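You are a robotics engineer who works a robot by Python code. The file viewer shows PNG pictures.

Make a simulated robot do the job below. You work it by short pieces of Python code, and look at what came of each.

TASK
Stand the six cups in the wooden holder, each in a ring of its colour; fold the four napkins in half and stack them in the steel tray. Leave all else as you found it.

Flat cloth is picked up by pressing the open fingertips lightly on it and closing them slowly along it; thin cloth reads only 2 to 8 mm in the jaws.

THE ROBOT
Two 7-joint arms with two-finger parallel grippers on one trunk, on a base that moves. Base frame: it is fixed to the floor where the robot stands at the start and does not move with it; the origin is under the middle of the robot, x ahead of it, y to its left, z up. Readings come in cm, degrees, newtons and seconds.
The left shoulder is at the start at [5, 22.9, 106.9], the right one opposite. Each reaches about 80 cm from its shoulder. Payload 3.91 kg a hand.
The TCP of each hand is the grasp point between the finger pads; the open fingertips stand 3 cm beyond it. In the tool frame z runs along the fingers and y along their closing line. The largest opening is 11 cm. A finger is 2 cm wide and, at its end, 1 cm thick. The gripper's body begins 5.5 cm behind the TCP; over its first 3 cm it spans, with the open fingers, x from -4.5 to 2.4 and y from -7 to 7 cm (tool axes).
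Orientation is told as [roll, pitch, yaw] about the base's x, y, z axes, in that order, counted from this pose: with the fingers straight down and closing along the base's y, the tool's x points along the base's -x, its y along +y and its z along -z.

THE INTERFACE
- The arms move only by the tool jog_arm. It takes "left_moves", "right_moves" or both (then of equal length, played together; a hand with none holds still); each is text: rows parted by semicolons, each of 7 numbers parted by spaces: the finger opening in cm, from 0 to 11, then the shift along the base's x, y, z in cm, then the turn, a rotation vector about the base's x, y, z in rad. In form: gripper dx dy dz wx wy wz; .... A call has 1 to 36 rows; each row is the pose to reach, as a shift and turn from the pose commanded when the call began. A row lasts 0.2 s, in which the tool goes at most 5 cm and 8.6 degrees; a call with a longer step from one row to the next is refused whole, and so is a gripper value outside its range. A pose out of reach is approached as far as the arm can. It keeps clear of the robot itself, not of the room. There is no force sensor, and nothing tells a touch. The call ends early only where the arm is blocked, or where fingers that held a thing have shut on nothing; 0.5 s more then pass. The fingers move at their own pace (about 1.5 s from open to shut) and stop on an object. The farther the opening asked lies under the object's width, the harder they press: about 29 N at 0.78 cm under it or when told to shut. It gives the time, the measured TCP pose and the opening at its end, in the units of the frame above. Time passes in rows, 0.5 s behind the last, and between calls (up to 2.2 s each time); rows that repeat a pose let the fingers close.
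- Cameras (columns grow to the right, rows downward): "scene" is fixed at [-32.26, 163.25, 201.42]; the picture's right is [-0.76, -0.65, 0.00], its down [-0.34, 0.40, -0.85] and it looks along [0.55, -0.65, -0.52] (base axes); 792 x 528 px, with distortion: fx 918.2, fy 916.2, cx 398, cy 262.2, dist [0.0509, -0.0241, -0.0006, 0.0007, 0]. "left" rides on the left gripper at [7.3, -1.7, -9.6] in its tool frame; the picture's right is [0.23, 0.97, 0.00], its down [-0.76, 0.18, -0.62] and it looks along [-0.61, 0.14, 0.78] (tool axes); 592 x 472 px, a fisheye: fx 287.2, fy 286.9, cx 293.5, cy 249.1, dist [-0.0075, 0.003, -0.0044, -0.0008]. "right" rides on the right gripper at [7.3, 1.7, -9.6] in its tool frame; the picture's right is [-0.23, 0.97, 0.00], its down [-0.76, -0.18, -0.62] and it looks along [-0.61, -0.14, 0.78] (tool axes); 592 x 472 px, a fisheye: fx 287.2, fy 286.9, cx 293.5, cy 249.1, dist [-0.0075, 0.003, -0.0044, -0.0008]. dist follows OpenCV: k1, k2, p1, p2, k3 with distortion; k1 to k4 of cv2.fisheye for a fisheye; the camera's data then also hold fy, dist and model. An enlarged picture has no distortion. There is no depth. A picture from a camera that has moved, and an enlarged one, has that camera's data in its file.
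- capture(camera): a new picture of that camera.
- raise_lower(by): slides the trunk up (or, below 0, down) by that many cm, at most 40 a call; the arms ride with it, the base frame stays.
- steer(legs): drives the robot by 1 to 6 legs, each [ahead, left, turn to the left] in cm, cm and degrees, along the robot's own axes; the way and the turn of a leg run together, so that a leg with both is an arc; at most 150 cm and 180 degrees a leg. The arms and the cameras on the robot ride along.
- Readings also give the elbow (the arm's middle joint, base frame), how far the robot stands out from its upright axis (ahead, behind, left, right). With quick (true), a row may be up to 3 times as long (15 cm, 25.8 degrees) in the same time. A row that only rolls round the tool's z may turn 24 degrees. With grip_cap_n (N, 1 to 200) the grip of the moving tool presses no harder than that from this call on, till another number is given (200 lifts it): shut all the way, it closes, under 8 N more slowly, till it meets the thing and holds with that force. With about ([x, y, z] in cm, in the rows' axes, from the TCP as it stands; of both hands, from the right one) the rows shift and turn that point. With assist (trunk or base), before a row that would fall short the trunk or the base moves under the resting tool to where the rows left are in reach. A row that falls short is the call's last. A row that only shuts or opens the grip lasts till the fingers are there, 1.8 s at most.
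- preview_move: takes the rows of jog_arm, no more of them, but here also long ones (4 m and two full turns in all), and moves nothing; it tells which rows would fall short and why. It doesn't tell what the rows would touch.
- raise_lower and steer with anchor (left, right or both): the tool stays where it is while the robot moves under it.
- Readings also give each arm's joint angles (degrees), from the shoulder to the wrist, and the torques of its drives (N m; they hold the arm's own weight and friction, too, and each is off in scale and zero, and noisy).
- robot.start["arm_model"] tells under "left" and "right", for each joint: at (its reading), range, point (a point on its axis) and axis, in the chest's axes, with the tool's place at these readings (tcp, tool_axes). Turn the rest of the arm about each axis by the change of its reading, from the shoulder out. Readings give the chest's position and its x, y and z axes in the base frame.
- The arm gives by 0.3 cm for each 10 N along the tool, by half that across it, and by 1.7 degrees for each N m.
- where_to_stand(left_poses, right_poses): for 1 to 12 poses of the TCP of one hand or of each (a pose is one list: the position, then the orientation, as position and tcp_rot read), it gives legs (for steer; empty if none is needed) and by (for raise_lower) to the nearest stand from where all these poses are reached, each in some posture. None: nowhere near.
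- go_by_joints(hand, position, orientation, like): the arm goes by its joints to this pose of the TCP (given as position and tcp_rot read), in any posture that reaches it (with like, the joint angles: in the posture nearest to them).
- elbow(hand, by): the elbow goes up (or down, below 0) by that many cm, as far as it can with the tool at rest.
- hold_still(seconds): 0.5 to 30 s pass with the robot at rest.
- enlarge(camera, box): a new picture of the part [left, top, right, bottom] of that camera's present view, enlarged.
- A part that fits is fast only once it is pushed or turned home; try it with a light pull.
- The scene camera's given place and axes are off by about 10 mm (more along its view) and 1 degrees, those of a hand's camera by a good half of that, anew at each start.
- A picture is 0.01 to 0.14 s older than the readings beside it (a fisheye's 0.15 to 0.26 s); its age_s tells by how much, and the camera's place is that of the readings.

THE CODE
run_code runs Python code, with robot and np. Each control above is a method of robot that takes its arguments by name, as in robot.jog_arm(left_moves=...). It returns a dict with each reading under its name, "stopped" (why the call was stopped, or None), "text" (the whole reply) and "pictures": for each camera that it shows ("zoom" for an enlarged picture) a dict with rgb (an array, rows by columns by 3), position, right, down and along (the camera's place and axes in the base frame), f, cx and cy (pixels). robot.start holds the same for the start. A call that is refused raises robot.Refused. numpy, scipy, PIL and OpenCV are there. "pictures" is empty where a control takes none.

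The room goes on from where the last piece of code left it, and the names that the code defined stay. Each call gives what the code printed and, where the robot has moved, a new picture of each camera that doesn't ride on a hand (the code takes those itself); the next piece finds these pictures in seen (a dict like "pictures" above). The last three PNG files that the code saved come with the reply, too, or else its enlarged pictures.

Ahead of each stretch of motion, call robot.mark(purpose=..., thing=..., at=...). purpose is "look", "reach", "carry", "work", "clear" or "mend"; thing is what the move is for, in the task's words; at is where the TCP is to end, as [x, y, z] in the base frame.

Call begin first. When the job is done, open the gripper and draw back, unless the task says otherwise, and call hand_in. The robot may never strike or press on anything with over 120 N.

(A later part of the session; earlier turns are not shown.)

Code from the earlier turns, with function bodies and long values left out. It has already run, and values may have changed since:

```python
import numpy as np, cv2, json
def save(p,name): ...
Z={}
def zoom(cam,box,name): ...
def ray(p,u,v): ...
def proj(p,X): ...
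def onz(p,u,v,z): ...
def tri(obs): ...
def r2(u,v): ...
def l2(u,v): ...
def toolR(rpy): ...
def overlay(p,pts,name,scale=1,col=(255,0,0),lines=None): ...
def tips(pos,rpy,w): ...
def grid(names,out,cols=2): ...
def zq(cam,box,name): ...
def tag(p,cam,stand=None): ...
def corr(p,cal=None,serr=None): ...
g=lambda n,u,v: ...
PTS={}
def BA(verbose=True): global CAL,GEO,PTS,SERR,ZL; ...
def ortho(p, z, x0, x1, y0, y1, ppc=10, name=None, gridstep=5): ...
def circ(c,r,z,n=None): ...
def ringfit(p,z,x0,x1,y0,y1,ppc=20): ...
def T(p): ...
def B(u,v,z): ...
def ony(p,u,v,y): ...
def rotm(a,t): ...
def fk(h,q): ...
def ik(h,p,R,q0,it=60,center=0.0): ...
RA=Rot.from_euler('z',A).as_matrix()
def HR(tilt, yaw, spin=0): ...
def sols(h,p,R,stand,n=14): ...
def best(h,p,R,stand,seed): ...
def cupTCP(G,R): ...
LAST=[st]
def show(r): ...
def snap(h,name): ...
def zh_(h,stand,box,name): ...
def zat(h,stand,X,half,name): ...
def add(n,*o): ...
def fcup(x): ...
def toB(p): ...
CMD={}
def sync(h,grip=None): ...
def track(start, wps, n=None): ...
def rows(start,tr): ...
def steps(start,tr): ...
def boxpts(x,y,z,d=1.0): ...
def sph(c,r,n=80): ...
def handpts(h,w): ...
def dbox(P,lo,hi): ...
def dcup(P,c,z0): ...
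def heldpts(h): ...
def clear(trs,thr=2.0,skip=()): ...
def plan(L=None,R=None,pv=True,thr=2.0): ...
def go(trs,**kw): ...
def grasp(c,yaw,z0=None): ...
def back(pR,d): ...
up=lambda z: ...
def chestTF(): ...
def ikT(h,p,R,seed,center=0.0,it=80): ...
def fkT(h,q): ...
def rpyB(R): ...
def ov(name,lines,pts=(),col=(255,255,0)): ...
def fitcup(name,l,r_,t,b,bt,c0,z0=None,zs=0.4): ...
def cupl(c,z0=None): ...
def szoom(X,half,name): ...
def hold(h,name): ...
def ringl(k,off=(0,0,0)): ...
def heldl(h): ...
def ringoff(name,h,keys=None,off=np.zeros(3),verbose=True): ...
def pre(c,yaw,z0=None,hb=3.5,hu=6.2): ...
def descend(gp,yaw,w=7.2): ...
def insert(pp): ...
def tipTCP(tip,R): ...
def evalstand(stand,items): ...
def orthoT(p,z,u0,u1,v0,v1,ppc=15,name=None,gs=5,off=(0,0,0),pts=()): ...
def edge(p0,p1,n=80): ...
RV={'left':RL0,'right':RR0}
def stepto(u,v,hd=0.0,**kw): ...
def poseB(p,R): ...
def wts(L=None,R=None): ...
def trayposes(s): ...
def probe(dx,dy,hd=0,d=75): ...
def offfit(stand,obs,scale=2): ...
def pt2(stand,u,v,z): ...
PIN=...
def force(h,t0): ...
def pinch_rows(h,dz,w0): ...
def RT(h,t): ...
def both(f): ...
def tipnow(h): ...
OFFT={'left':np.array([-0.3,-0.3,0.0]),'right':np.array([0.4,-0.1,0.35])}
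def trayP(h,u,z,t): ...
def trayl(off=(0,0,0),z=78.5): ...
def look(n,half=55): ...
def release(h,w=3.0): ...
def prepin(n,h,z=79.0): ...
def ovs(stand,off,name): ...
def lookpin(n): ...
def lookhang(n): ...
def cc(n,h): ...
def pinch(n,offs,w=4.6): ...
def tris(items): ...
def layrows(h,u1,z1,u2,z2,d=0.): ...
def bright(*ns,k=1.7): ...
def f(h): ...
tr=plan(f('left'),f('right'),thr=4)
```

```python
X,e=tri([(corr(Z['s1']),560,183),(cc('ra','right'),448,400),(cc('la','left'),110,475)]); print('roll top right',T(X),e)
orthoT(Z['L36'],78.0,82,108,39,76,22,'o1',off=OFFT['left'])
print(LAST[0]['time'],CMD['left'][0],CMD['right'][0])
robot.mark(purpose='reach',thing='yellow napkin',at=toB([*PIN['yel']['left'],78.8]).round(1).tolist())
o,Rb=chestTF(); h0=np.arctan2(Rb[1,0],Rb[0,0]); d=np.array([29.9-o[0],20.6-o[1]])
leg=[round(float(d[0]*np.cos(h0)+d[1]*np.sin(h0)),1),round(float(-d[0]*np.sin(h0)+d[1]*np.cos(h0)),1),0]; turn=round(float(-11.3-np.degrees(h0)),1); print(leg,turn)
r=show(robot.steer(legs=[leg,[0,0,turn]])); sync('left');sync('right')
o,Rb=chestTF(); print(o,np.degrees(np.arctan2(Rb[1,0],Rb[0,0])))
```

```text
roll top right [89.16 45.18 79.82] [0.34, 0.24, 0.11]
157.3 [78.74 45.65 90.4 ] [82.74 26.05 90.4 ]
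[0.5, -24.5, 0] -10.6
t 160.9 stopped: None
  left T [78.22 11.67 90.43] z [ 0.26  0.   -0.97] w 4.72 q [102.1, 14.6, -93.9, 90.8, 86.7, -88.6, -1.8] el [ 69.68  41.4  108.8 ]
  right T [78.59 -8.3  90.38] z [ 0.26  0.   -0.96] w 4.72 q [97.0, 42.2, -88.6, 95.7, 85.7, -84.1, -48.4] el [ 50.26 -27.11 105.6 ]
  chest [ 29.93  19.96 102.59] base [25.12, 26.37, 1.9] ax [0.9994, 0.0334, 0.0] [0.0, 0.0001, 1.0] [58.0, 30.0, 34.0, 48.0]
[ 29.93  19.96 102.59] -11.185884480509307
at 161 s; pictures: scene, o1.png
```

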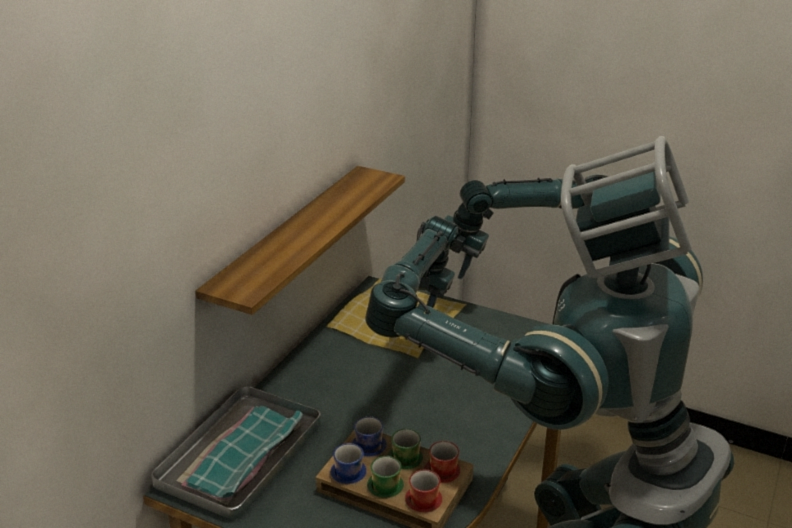

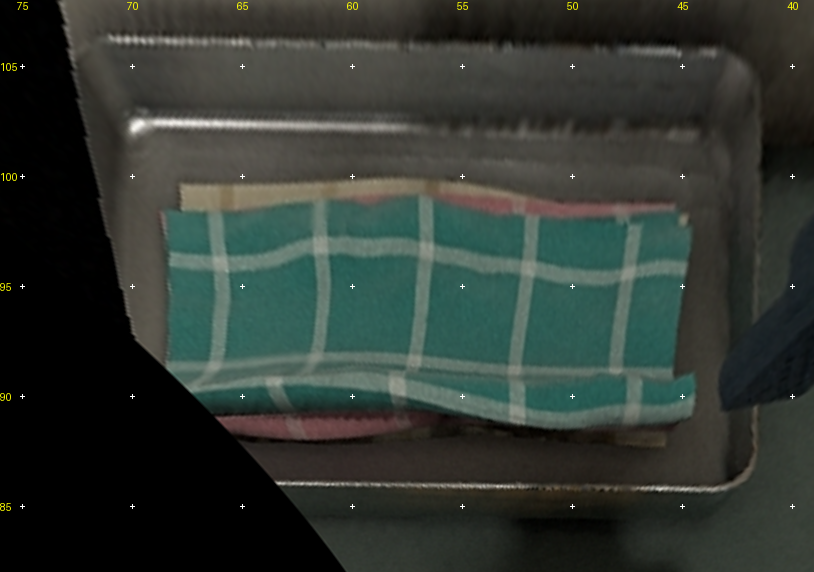

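```python
OFFN={'left':np.array([-0.1,-0.5,-0.12]),'right':np.array([0.3,-0.1,0.2])}
PIN['yel']['left']=(89.9,10.7); DU=0.2
def f(h):
    p=prepin('yel',h,77.8)+[DU,0,0]; return [(6,p+[-4.2,0.1,1.2],HR(3,0,-90 if h=='left' else 90),4.6),(10,p,RV[h],4.6)]
tr=plan(f('left'),f('right'),thr=5)
def f2(h):
    p=prepin('yel',h,77.8)+[DU,0,0]; return f(h)+[(14,p+up(-2.1),None,4.6)]
_=plan(f2('left'),f2('right'),thr=1)
```

```text
left rows 10 max step 2.6 cm 2.8 deg
right rows 10 max step 2.4 cm 2.8 deg
clear {'hands': (10.2, 10), ('l', 'fing', 'table'): (2.08, 10), ('r', 'fing', 'table'): (2.4, 10), ('l', 'body', 'shelf'): (2.36, 10), ('r', 'body', 'shelf'): (2.41, 10)}
preview: every row is in reach
left rows 14 max step 2.6 cm 2.8 deg
right rows 14 max step 2.4 cm 2.8 deg
clear {'hands': (10.2, 14), ('l', 'fing', 'table'): (-0.02, 14), ('r', 'fing', 'table'): (0.3, 14)}
preview: every row is in reach
at 161 s; pictures: scene
```

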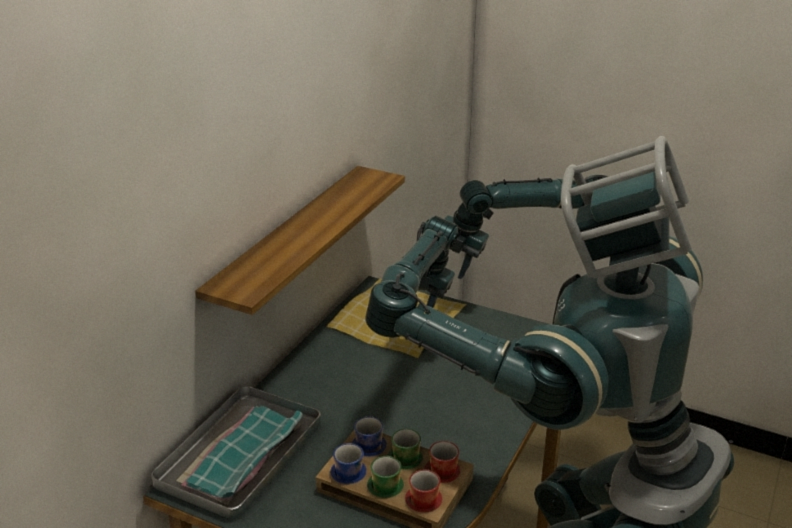

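```python
r=go(tr)
snap('left','L37');snap('right','R37')
NP=[k for k in PTS if k[:3]=='yel']
ovs('L37',OFFN['left'],'a.png');ovs('R37',OFFN['right'],'b.png')
```

```text
t 163.3 stopped: None
  left T [89.91 10.17 80.63] z [ 0. -0. -1.] w 4.72 q [87.8, -4.1, -92.7, 33.5, 90.8, -86.8, -41.2] el [ 68.58  31.36 101.29]
  right T [89.28 -9.77 80.98] z [-0.  0. -1.] w 4.72 q [87.5, 12.5, -90.1, 35.8, 89.1, -87.6, -78.1] el [ 59.56 -14.18 101.18]
  chest [ 29.93  19.96 102.59] base [25.12, 26.36, 1.9] ax [0.9994, 0.0333, 0.0] [0.0, 0.0, 1.0] [70.0, 30.0, 30.0, 34.0]
  >> ["left joints allow a turn about the tool's z of: [130.0, -210.0]", "right joints allow a turn about the tool's z of: [250.0, -90.0]"]
  err left [-0.09 -0.03 -0.05] [-0.  -0.1 -0. ]
  err right [-0.02 -0.07 -0.02] [0.1 0.  0.2]
at 163 s; pictures: scene, a.png, b.png
```

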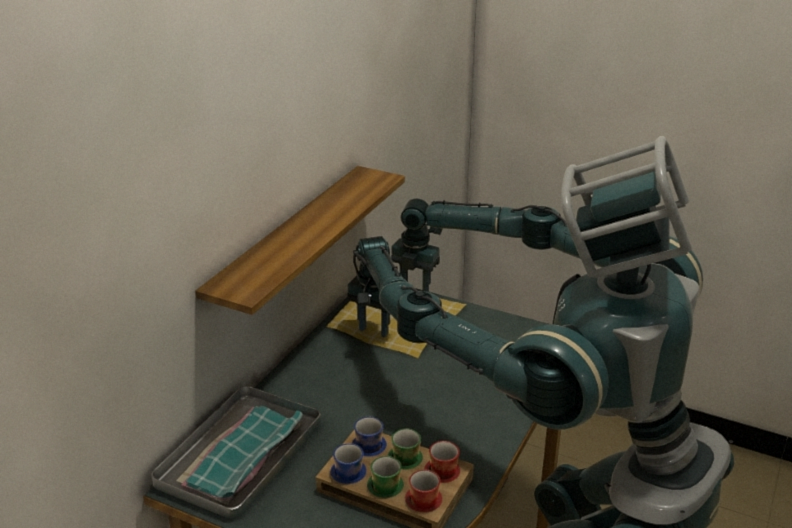

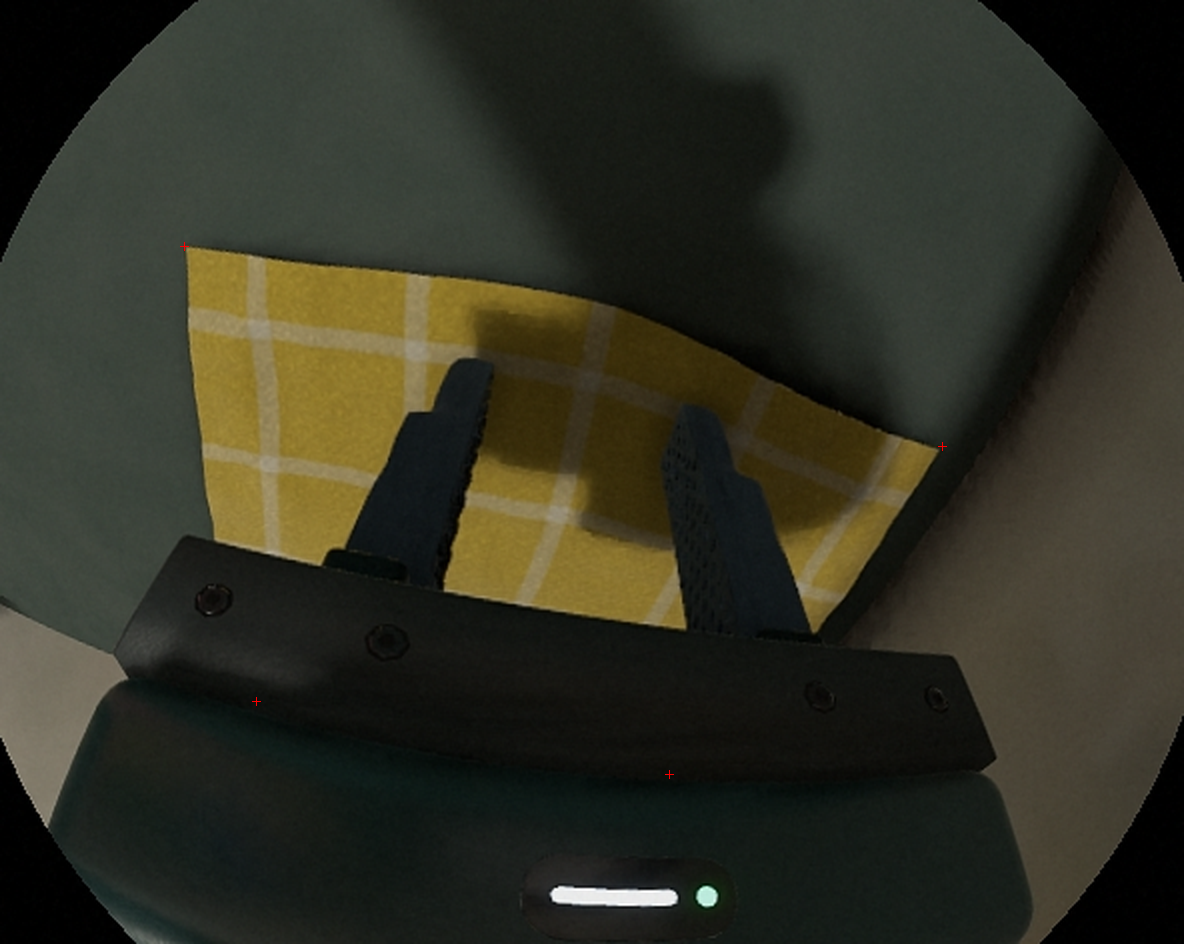

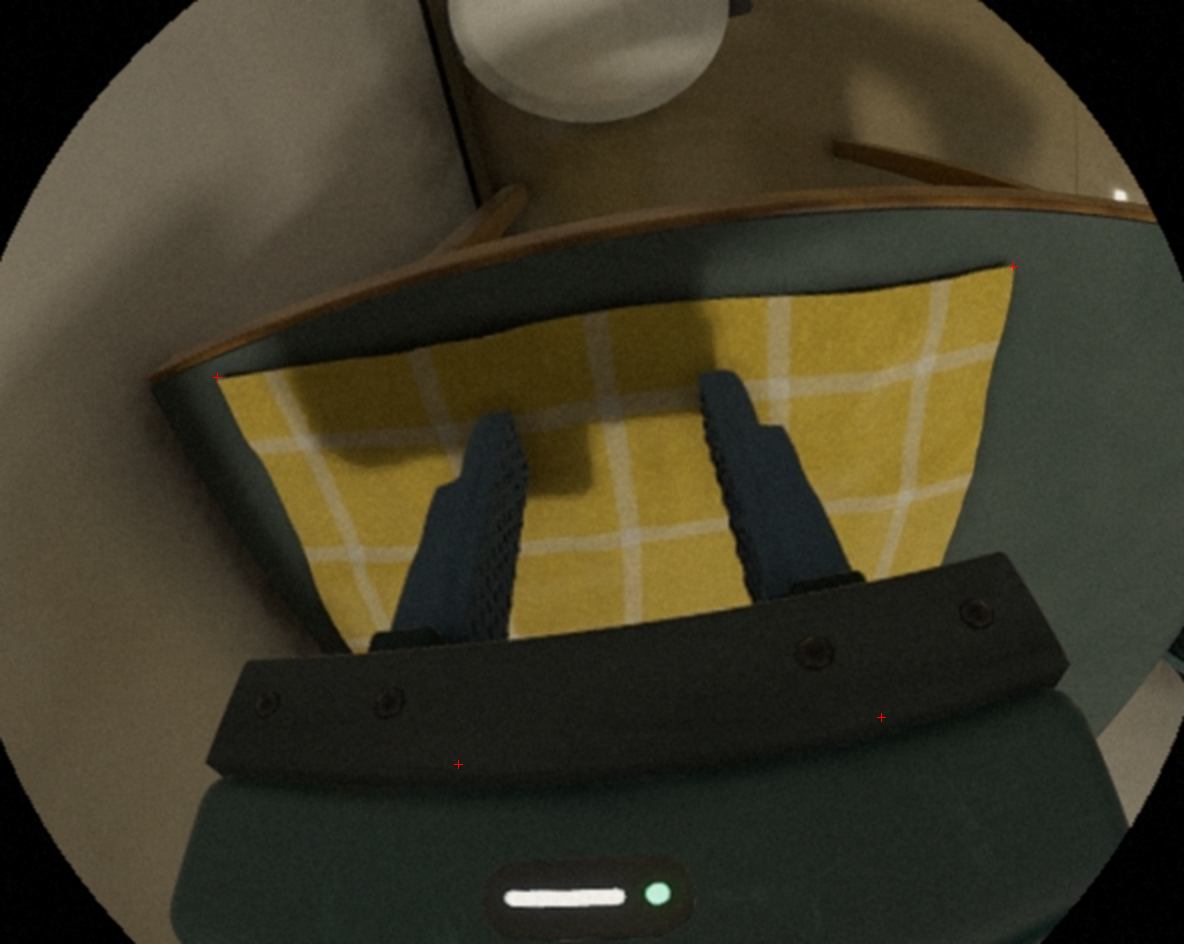

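```python
print('cross L',pt2('L37',589,379,75.87),'cross R',pt2('R37',608,409,76.2))
print('L ends',pt2('L37',259,329,75.87),pt2('L37',862,490,75.87),'R ends',pt2('R37',926,366,76.2),pt2('R37',304,443,76.2))
oL=np.array([-0.05,-0.5,-0.16]);oR=np.array([0.28,-0.1,0.24])
tr=pinch('yel',{'left':oL,'right':oR})
robot.mark(purpose='work',thing='yellow napkin',at=toB(tr['left'][-1][0]).round(1).tolist())
r=go(tr)
lookpin(38); bright('la','ra'); grid(['la','ra'],'g1.png')
```

```text
cross L [90.06 10.4  75.87] cross R [89.46 -9.34 76.2 ]
L ends [80.11 10.2  75.87] [100.18   8.79  75.87] R ends [79.5  -9.13 76.2 ] [ 99.34 -10.46  76.2 ]
left rows 11 max step 0.6 cm 0.0 deg
right rows 11 max step 0.5 cm 0.0 deg
clear {('l', 'fing', 'table'): (0.02, 5), ('l', 'body', 'shelf'): (2.67, 1), ('r', 'fing', 'table'): (0.42, 5), ('r', 'body', 'shelf'): (2.71, 1), 'hands': (10.2, 11)}
preview: every row is in reach
t 171.8 stopped: None
  left T [89.96 10.19 78.9 ] z [-0. -0. -1.] w 0.23 q [85.9, -4.8, -92.6, 31.5, 90.0, -85.3, -42.3] el [ 68.4   30.99 100.31]
  right T [89.17 -9.65 79.29] z [ 0. -0. -1.] w 0.41 q [85.7, 12.2, -89.8, 35.3, 88.1, -86.2, -78.1] el [ 59.57 -13.97 100.31]
  chest [ 29.81  19.97 102.58] base [25.12, 26.36, 1.9] ax [0.9994, 0.0333, 0.0014] [-0.0014, 0.0001, 1.0] [70.0, 30.0, 30.0, 33.0]
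  >> ["left joints allow a turn about the tool's z of: [130.0, -210.0]", "right joints allow a turn about the tool's z of: [250.0, -90.0]"]
  err left [-0.09 -0.01  0.28] [-0.2  0.1  0.1]
  err right [-0.11  0.05  0.27] [-0.1 -0.1  0.1]
g1.png 592 592
g1.png 592 592
at 172 s; pictures: scene, g1.png
```

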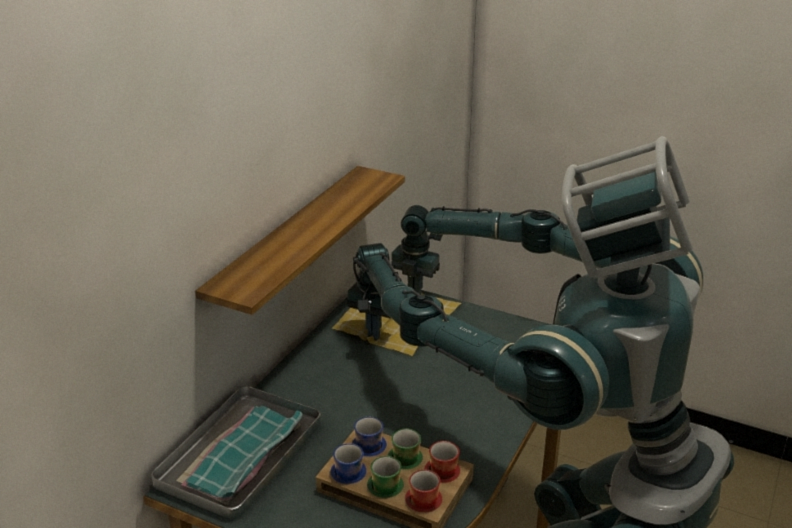

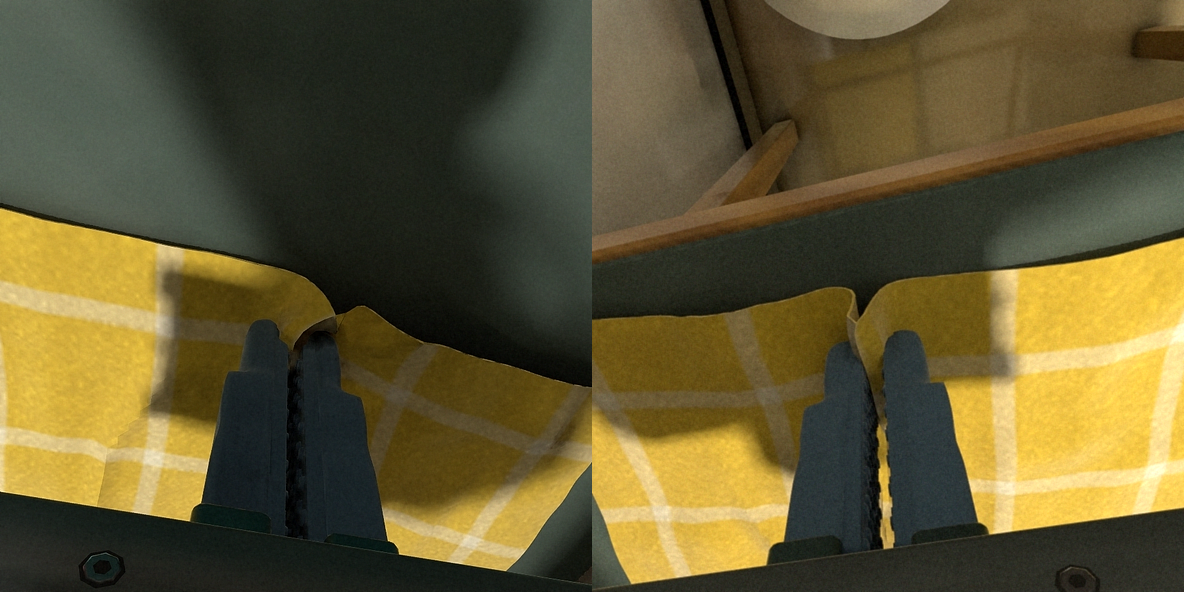

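```python
print('L',tipnow('left'),[T(onz(corr(Z['la']),*uv,75.9)) for uv in((165,329),(402,407))])
print('R',tipnow('right'),[T(onz(corr(Z['ra']),*uv,76.2)) for uv in((411,360),(173,389))])
tip0={h:CMD[h][0]+3*CMD[h][1][:,2] for h in RV}
HS=(tip0['left'][1]-oL[1]-tip0['right'][1]+oR[1])/2-0.12; print(HS)
def f(h):
    t=tip0[h]; s=1 if h=='left' else -1
    Re=HR(40,-8,-90*s); pe=np.array([85.5,0.8,94.0])+s*HS*np.array([np.sin(np.radians(8)),np.cos(np.radians(8)),0])+OFFT[h]
    return [(3,tipTCP(t+[-0.1,0,2.2],RT(h,7)),RT(h,7),0),(8,tipTCP(t+[-0.8,0,10],RT(h,28)),RT(h,28),0),(13,tipTCP(pe,Re),Re,0)]
tr=plan(f('left'),f('right'),thr=5)
```

```text
L [89.95 10.18 75.9 ] [array([86.49, 10.25, 75.9 ]), array([93.76,  9.3 , 75.9 ])]
R [89.18 -9.66 76.29] [array([85.71, -9.16, 76.2 ]), array([92.72, -9.66, 76.2 ])]
10.03
left rows 13 max step 2.3 cm 4.8 deg
right rows 13 max step 2.4 cm 4.8 deg
clear {('l', 'fing', 'table'): (0.35, 1), ('l', 'body', 'shelf'): (3.87, 2), ('r', 'fing', 'table'): (0.75, 1), ('r', 'body', 'shelf'): (4.03, 1), 'hands': (10.1, 10)}
preview: every row is in reach
at 172 s; pictures: scene
```

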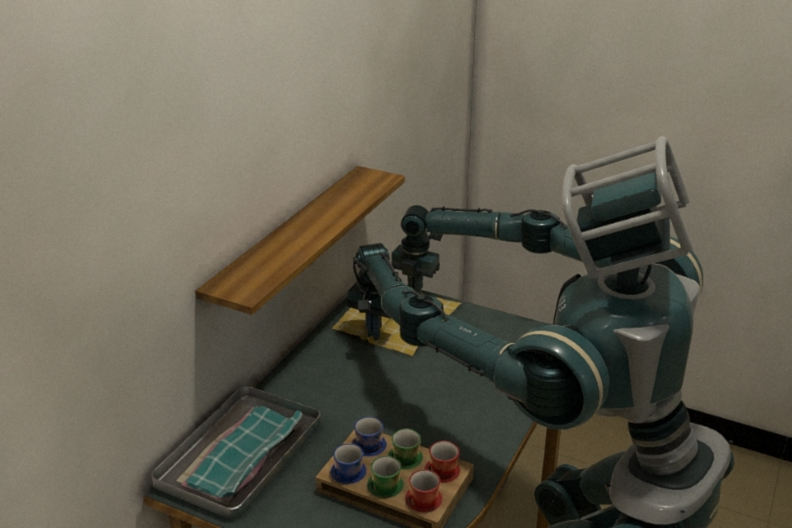

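```python
r=go(tr)
ok=r['stopped'] is None and min(r['left_grip_width'],r['right_grip_width'])>0.1
if ok:
    robot.mark(purpose='carry',thing='yellow napkin',at=toB(trayP('left',89.5,81,38)[0]).round(1).tolist())
    r=stepto(28.7,45.0,0)
    for h in RV: CMD[h]=(CMD[h][0],CMD[h][1],0)
    def f(h):
        p,R=trayP(h,92.0,93.0,55); p[1]-=5
        return [(7,p,R,0),(11,*trayP(h,96.5,91.2,62),0),(15,*trayP(h,100.6,89.7,65),0)]
    tr=plan(f('left'),f('right'),thr=5)
lookhang(39)
```

```text
t 174.9 stopped: None
  left T [84.65 10.71 96.3 ] z [ 0.64 -0.09 -0.76] w 0.22 q [109.8, 15.6, -99.3, 93.0, 69.0, -78.9, -6.3] el [ 68.68  42.25 112.58]
  right T [82.57 -8.99 96.72] z [ 0.64 -0.09 -0.77] w 0.18 q [101.4, 44.7, -88.9, 102.8, 66.7, -74.5, -32.0] el [ 48.96 -27.91 107.2 ]
  chest [ 29.94  19.94 102.55] base [25.12, 26.36, 1.9] ax [0.9994, 0.0333, 0.0] [0.0, 0.0, 1.0] [60.0, 30.0, 35.0, 49.0]
  >> ["left joints allow a turn about the tool's z of: [170.0, -240.0]", "right joints allow a turn about the tool's z of: [270.0, -140.0]"]
  err left [-0.04  0.01  0.  ] [-0.01 -0.1  -0.2 ]
  err right [-0.02 -0.02  0.07] [-0.   0.   0.1]
leg [-3.7, 24.8, 11.2]
t 177.8 stopped: None
  left T [84.28 46.81 96.27] z [ 0.64  0.03 -0.77] w 0.22 q [109.8, 15.6, -99.3, 92.8, 69.0, -78.9, -6.4] el [ 62.55  74.67 112.49]
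  right T [86.   27.12 96.64] z [ 0.64  0.04 -0.77] w 0.18 q [101.3, 44.7, -88.9, 102.7, 66.7, -74.4, -32.1] el [ 56.65   2.11 107.19]
  chest [ 28.76  45.39 102.53] base [17.91, 50.86, 13.2] ax [0.9745, 0.2243, -0.0002] [0.0002, -0.0001, 1.0] [60.0, 30.0, 35.0, 49.0]
left rows 15 max step 3.1 cm 2.9 deg
right rows 15 max step 3.0 cm 2.9 deg
clear {'hands': (10.1, 1), ('r', 'body', 'shelf'): (4.0, 9), ('r', 'fing', 'wall'): (4.47, 15)}
preview: every row is in reach
g1.png 592 592
at 178 s; pictures: scene, g1.png, g2.png
```

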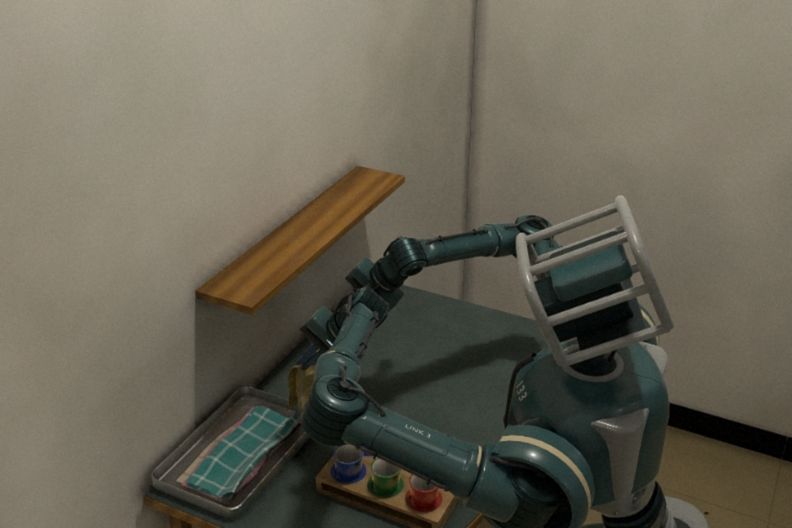

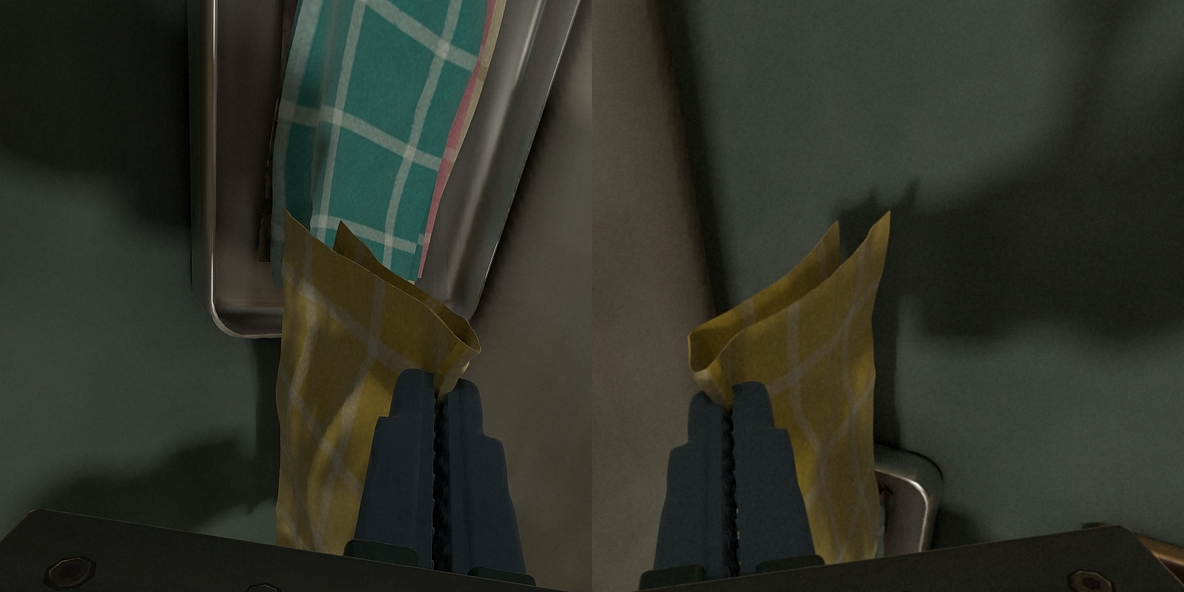

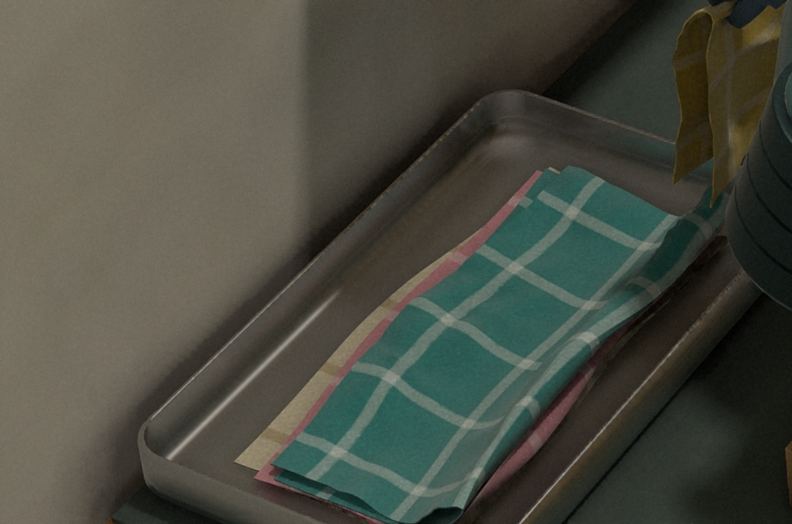

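```python
r=go(tr)
lookhang(40); bright('la','ra'); grid(['la','ra'],'g1.png')
```

```text
t 181.5 stopped: None
  left T [97.51 66.96 90.96] z [ 0.9  -0.   -0.43] w 0.22 q [97.7, 40.1, -107.8, 87.9, 29.7, -45.4, -7.3] el [ 58.6   86.79 105.31]
  right T [98.32 47.16 91.33] z [ 0.91  0.   -0.42] w 0.2 q [90.4, 4.4, -97.2, 65.4, 28.4, -60.7, -7.1] el [ 64.81  22.09 102.49]
  chest [ 28.74  45.46 102.6 ] base [17.9, 50.89, 13.2] ax [0.9745, 0.2244, 0.0] [0.0, 0.0001, 1.0] [73.0, 30.0, 49.0, 30.0]
  >> ["left joints allow a turn about the tool's z of: [200.0, -280.0]", "right joints allow a turn about the tool's z of: [230.0, -190.0]"]
  err left [-0.07  0.03 -0.01] [ 0.   0.2 -0. ]
  err right [0.04 0.09 0.01] [-0.1 -0.   0.2]
g1.png 592 592
g1.png 592 592
at 182 s; pictures: scene, g2.png, g1.png
```

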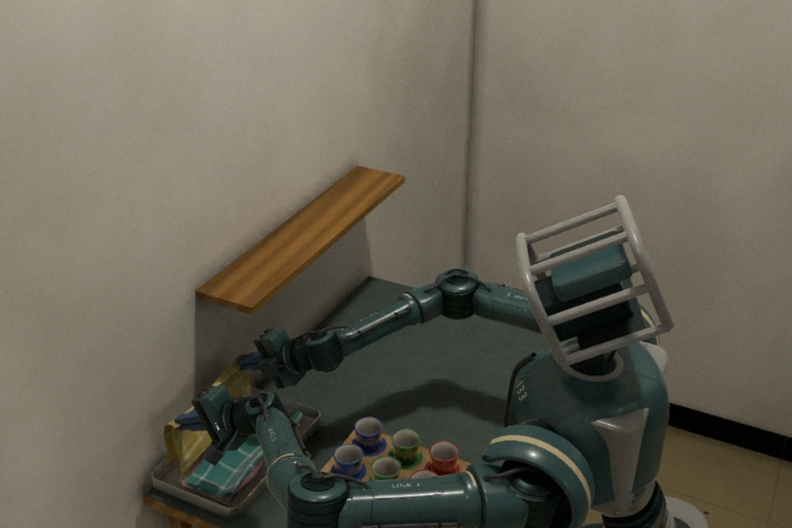

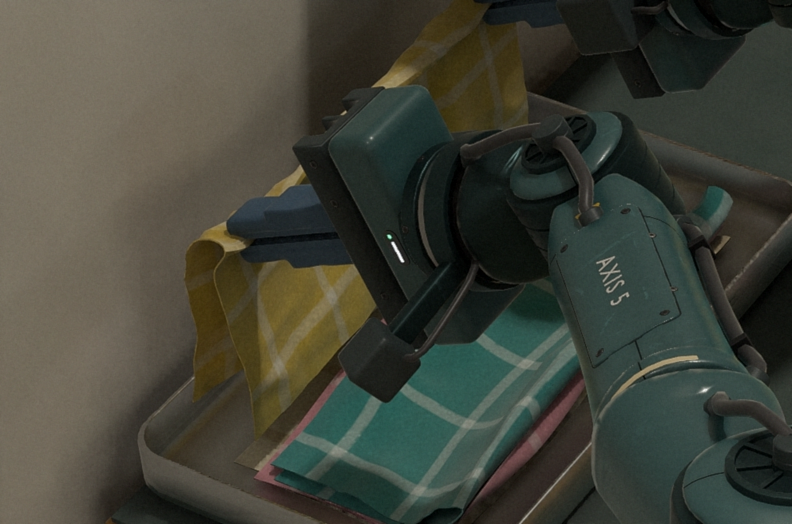

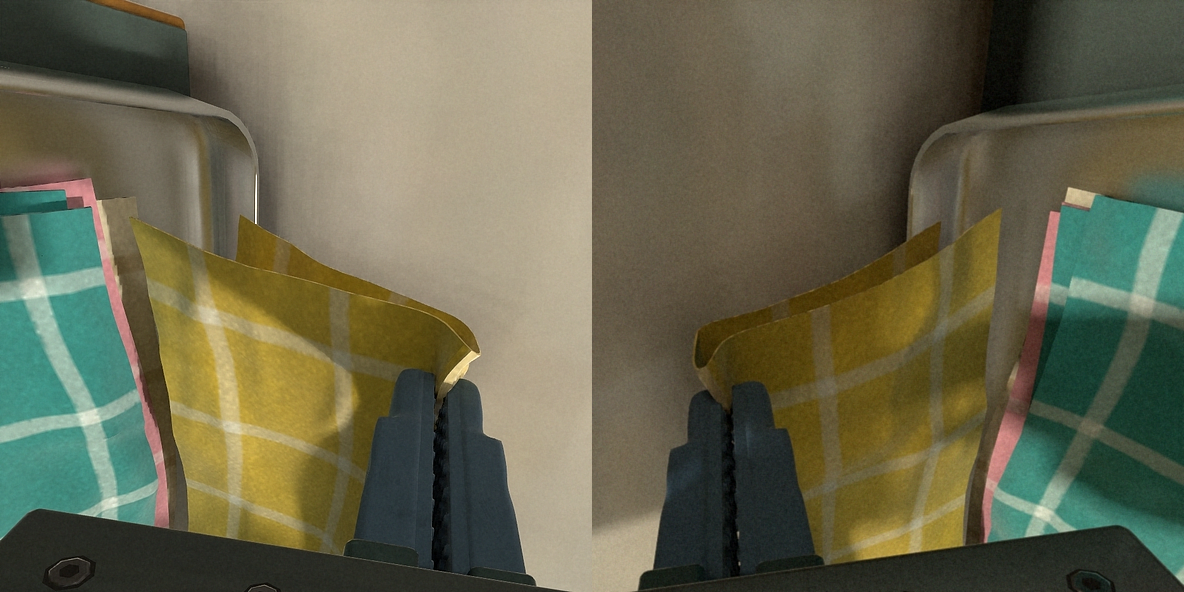

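```python
tris([('near',(255,438),(130,216)),('far',(194,403),(241,214)),('teal top',(272,464),(91,208))])
for z in(77.5,78,78.5,79): print(z,T(onz(cc('ra','right'),1001-592,209,z)),T(onz(cc('ra','right'),941-592,222,z)))
print('teal R',T(onz(cc('ra','right'),1062-592,206,76.8)),T(onz(cc('ra','right'),1098-592,194,77.2)))
```

```text
near [100.06  69.18  78.34] [0.12, 0.12]
far [103.48  69.39  79.47] [0.04, 0.04]
teal top [99.55 69.05 76.95] [0.08, 0.08]
77.5 [101.93  44.62  77.5 ] [104.63  45.23  77.5 ]
78 [101.52  44.47  78.  ] [104.14  45.06  78.  ]
78.5 [101.12  44.32  78.5 ] [103.65  44.89  78.5 ]
79 [100.71  44.16  79.  ] [103.17  44.72  79.  ]
teal R [100.22  44.64  76.8 ] [98.92 44.15 77.2 ]
at 182 s; pictures: none, as the robot has not moved
```

```python
def layrows(h,u1,z1,u2,z2,d=0.):
    return [(3,*trayP(h,u1+d,z1,62),0),(8,*trayP(h,u1+d-0.42*(u1-u2),z1-0.5*(z1-z2),50),0),(15,*trayP(h,u2+d,z2,38),0)]
tr=plan(layrows('left',99.1,88.55,88.8,80.9,0.1),layrows('right',99.1,88.55,88.8,80.9,-0.15),thr=4)
r=go(tr)
look(41)
zat('right','R41',toB([93,45,78.5]),70,'ra'); zat('left','L41',toB([93,69,78.5]),70,'la'); bright('la','ra'); grid(['la','ra'],'g1.png')
```

```text
left rows 15 max step 1.2 cm 2.7 deg
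right rows 15 max step 1.2 cm 2.7 deg
clear {'hands': (10.2, 11), ('l', 'fing', 'trayN'): (2.45, 15), ('r', 'fing', 'trayN'): (3.02, 15), ('r', 'body', 'b2'): (2.94, 15), ('r', 'body', 'b1'): (3.88, 15)}
preview: every row is in reach
t 185.4 stopped: None
  left T [86.72 66.93 83.3 ] z [ 0.61  0.   -0.79] w 0.22 q [101.5, 45.6, -112.9, 102.1, 57.9, -56.1, -19.4] el [ 56.58  89.21 106.29]
  right T [87.2  47.13 83.59] z [ 0.62  0.   -0.79] w 0.18 q [88.2, 9.7, -94.7, 82.1, 51.5, -75.0, -10.8] el [ 64.53  19.28 101.31]
  chest [ 28.78  45.43 102.48] base [17.9, 50.89, 13.2] ax [0.9745, 0.2244, -0.0001] [0.0001, -0.0001, 1.0] [61.0, 30.0, 51.0, 32.0]
  >> ["left joints allow a turn about the tool's z of: [170.0, -280.0]", "right joints allow a turn about the tool's z of: [230.0, -170.0]"]
  err left [-0.04 -0.    0.04] [0.2 0.1 0.1]
  err right [-0.    0.06 -0.02] [-0.  -0.   0.1]
g1.png 592 592
g1.png 592 592
at 185 s; pictures: scene, g2.png, g1.png
```

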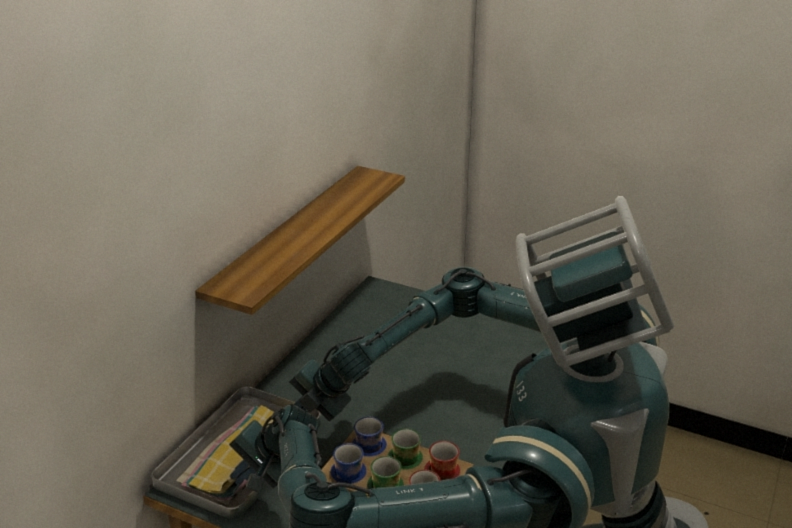

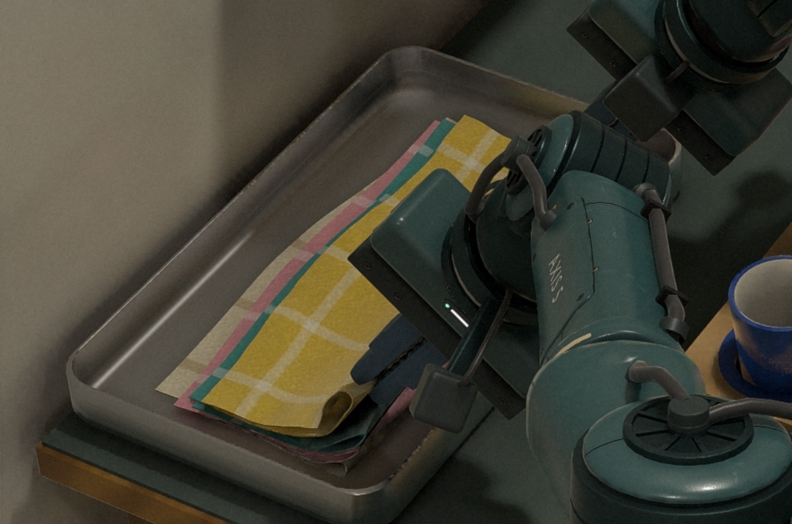

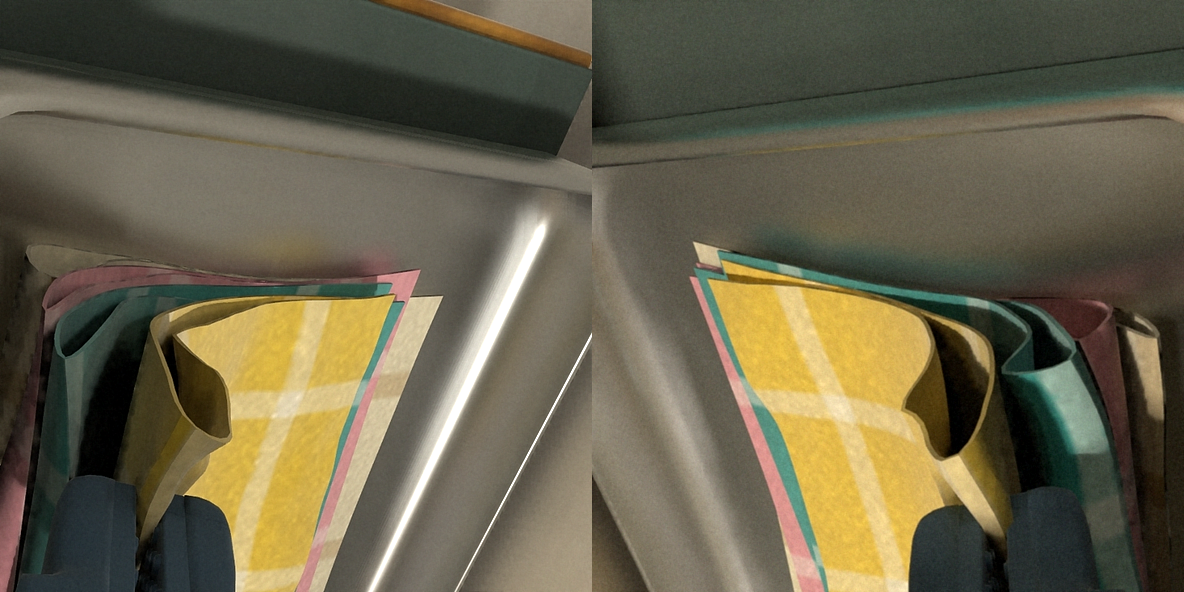

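```python
def onv(q,u,v,vv):
    o,d=ray(q,u%592,v%592); o=RA.T@o; d=RA.T@d; return (o+d*(vv-o[1])/d[1])[[0,2]]
ql,qr=cc('la','left'),cc('ra','right')
for n,uv in [('y corner',(393,294)),('y bot',(200,301)),('y bend',(152,322)),('y up',(183,415)),('y top',(225,440)),('y toplayer bend',(175,338)),('teal top',(65,356)),('teal out',(57,325)),('pink',(45,308)),('cream',(28,252))]: print('L',n,onv(ql,*uv,69.5))
for n,uv in [('y corner',(708,278)),('y bot',(940,312)),('y bend',(992,355)),('y up',(975,435)),('y top',(945,458)),('y toplayer bend',(930,345)),('teal top',(1040,370)),('teal out',(1075,350)),('pink',(1112,310)),('cream',(1158,330))]: print('R',n,onv(qr,*uv,44.6))
print(tipnow('left')-OFFT['left'],tipnow('right')-OFFT['right'])
```

```text
L y corner [98.43 76.96]
L y bot [92.47 77.29]
L y bend [90.68 78.13]
L y up [88.85 81.13]
L y top [88.97 81.86]
L y toplayer bend [90.67 78.75]
L teal top [88.22 79.21]
L teal out [88.79 78.16]
L pink [88.99 77.53]
L cream [90.24 75.09]
R y corner [99.13 76.99]
R y bot [91.35 78.3 ]
R y bend [89.2  79.69]
R y up [87.81 81.85]
R y top [87.8  82.44]
R y toplayer bend [90.54 79.5 ]
R teal top [88.12 80.03]
R teal out [87.99 79.37]
R pink [88.26 78.01]
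R cream [87.14 78.62]
[88.86 67.24 80.93] [88.65 47.24 80.88]
at 185 s; pictures: none, as the robot has not moved
```

```python
robot.mark(purpose='work',thing='yellow napkin',at=toB(trayP('left',87.6,80.5,40)[0]).round(1).tolist())
tr=plan([(4,*trayP('left',87.6,80.45,40),0)],[(4,*trayP('right',87.7,80.55,40),0)],thr=3)
r=go(tr)
look(42)
zat('right','R42',toB([92,45,78.5]),70,'ra'); zat('left','L42',toB([92,69,78.5]),70,'la'); bright('la','ra'); grid(['la','ra'],'g1.png')
```

```text
left rows 4 max step 0.5 cm 0.7 deg
right rows 4 max step 0.4 cm 0.7 deg
clear {('l', 'fing', 'trayN'): (1.23, 4), ('r', 'fing', 'trayN'): (2.08, 4), ('r', 'body', 'b2'): (1.66, 4), 'hands': (10.2, 1), ('r', 'body', 'b1'): (2.77, 4)}
preview: every row is in reach
t 186.5 stopped: None
  left T [85.39 66.99 82.78] z [ 0.64 -0.   -0.77] w 0.22 q [100.6, 47.9, -113.2, 106.5, 52.4, -56.2, -15.1] el [ 55.8   90.11 105.82]
  right T [86.15 47.15 83.17] z [ 0.64 -0.   -0.77] w 0.18 q [87.7, 10.4, -95.8, 85.8, 48.3, -75.9, -7.4] el [ 64.53  18.75 101.1 ]
  chest [ 28.78  45.44 102.48] base [17.9, 50.88, 13.2] ax [0.9745, 0.2244, 0.0] [0.0, 0.0, 1.0] [60.0, 30.0, 52.0, 32.0]
  >> ["left joints allow a turn about the tool's z of: [170.0, -280.0]", "right joints allow a turn about the tool's z of: [230.0, -180.0]"]
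  err left [0.01 0.06 0.03] [-0.2 -0.   0.1]
  err right [-0.02  0.08 -0.03] [-0.2 -0.   0.1]
g1.png 592 592
g1.png 592 592
at 187 s; pictures: scene, g2.png, g1.png
```

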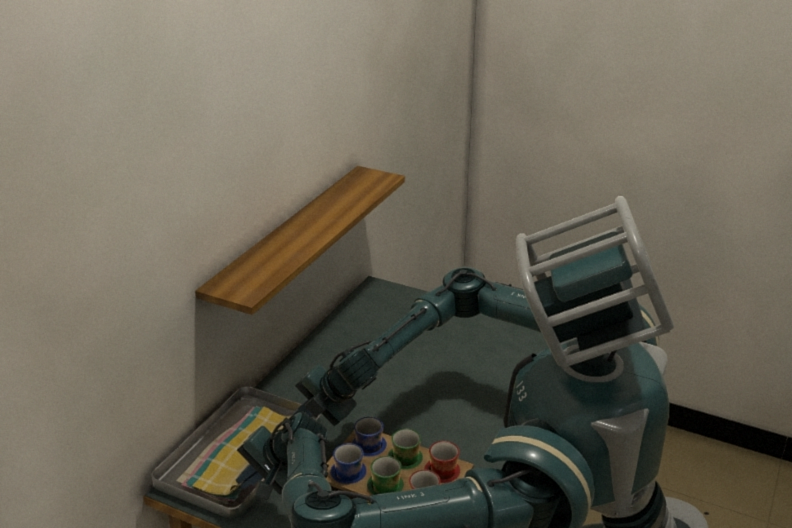

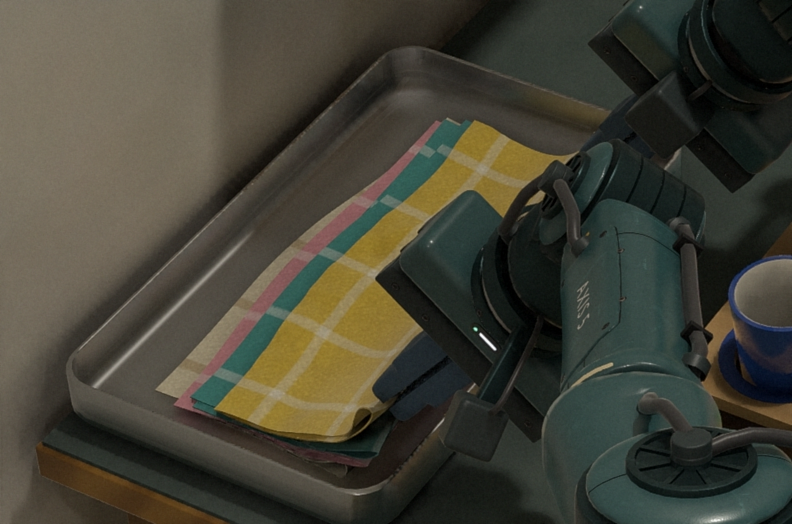

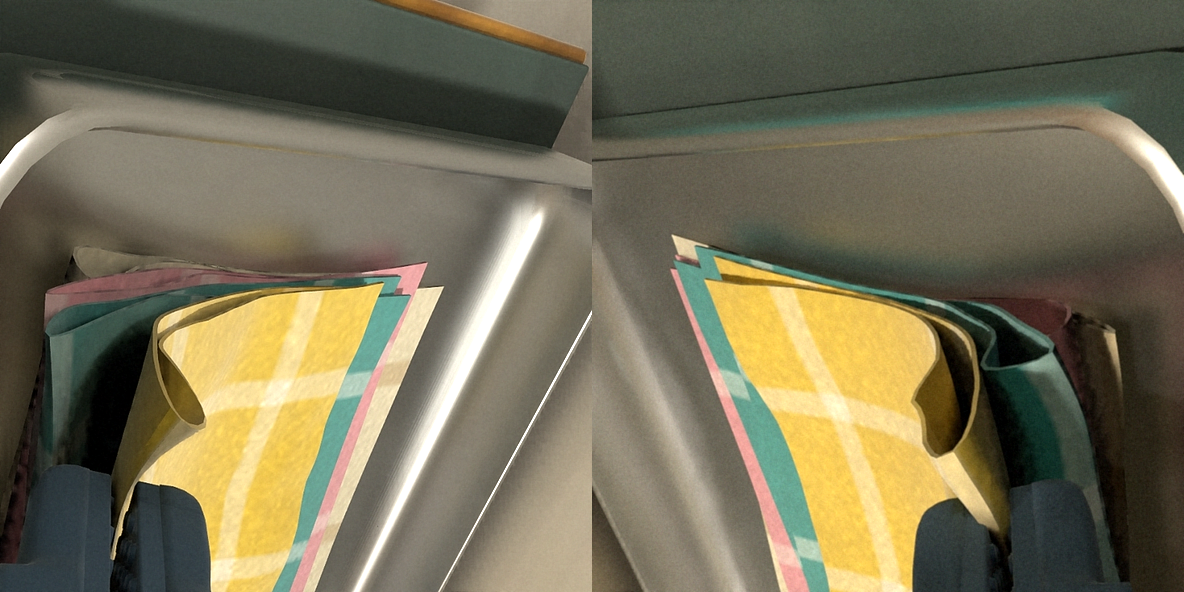

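```python
robot.mark(purpose='mend',thing='yellow napkin',at=toB(trayP('left',91.2,79.3,38)[0]).round(1).tolist())
def f(h):
    return [(5,*trayP(h,92.0,85.6,50),0),(9,*trayP(h,96.8,89.7,60),0),(14,*trayP(h,101.4,89.6,64),0)]
tr=plan(f('left'),f('right'),thr=4)
r=go(tr)
lookhang(43); bright('la','ra'); grid(['la','ra'],'g1.png')
```

```text
left rows 14 max step 1.7 cm 2.9 deg
right rows 14 max step 1.7 cm 2.9 deg
clear {('l', 'fing', 'trayN'): (1.7, 1), ('r', 'fing', 'trayN'): (2.54, 1), ('r', 'body', 'holder'): (3.84, 1), ('r', 'body', 'b1'): (3.02, 1), ('r', 'body', 'b2'): (1.96, 1), 'hands': (10.2, 14), ('r', 'fing', 'wall'): (3.65, 14), ('r', 'body', 'shelf'): (3.74, 14)}
preview: every row is in reach
t 189.6 stopped: None
  left T [98.4  66.96 90.88] z [ 0.9  -0.   -0.44] w 0.22 q [98.1, 38.9, -107.7, 85.2, 32.6, -44.0, -9.7] el [ 58.97  86.29 105.21]
  right T [99.12 47.07 91.26] z [ 0.9   0.   -0.44] w 0.2 q [91.3, 3.5, -97.7, 62.5, 31.5, -58.8, -9.0] el [ 64.8   22.51 102.6 ]
  chest [ 28.76  45.46 102.2 ] base [17.9, 50.88, 13.2] ax [0.9745, 0.2244, -0.0001] [0.0, 0.0001, 1.0] [74.0, 30.0, 48.0, 30.0]
  >> ["left joints allow a turn about the tool's z of: [190.0, -280.0]", "right joints allow a turn about the tool's z of: [230.0, -190.0]"]
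  err left [-0.01  0.03 -0.04] [-0.2  0.  -0.1]
  err right [ 0.01 -0.   -0.01] [-0.   0.1  0.3]
g1.png 592 592
g1.png 592 592
at 190 s; pictures: scene, g2.png, g1.png
```

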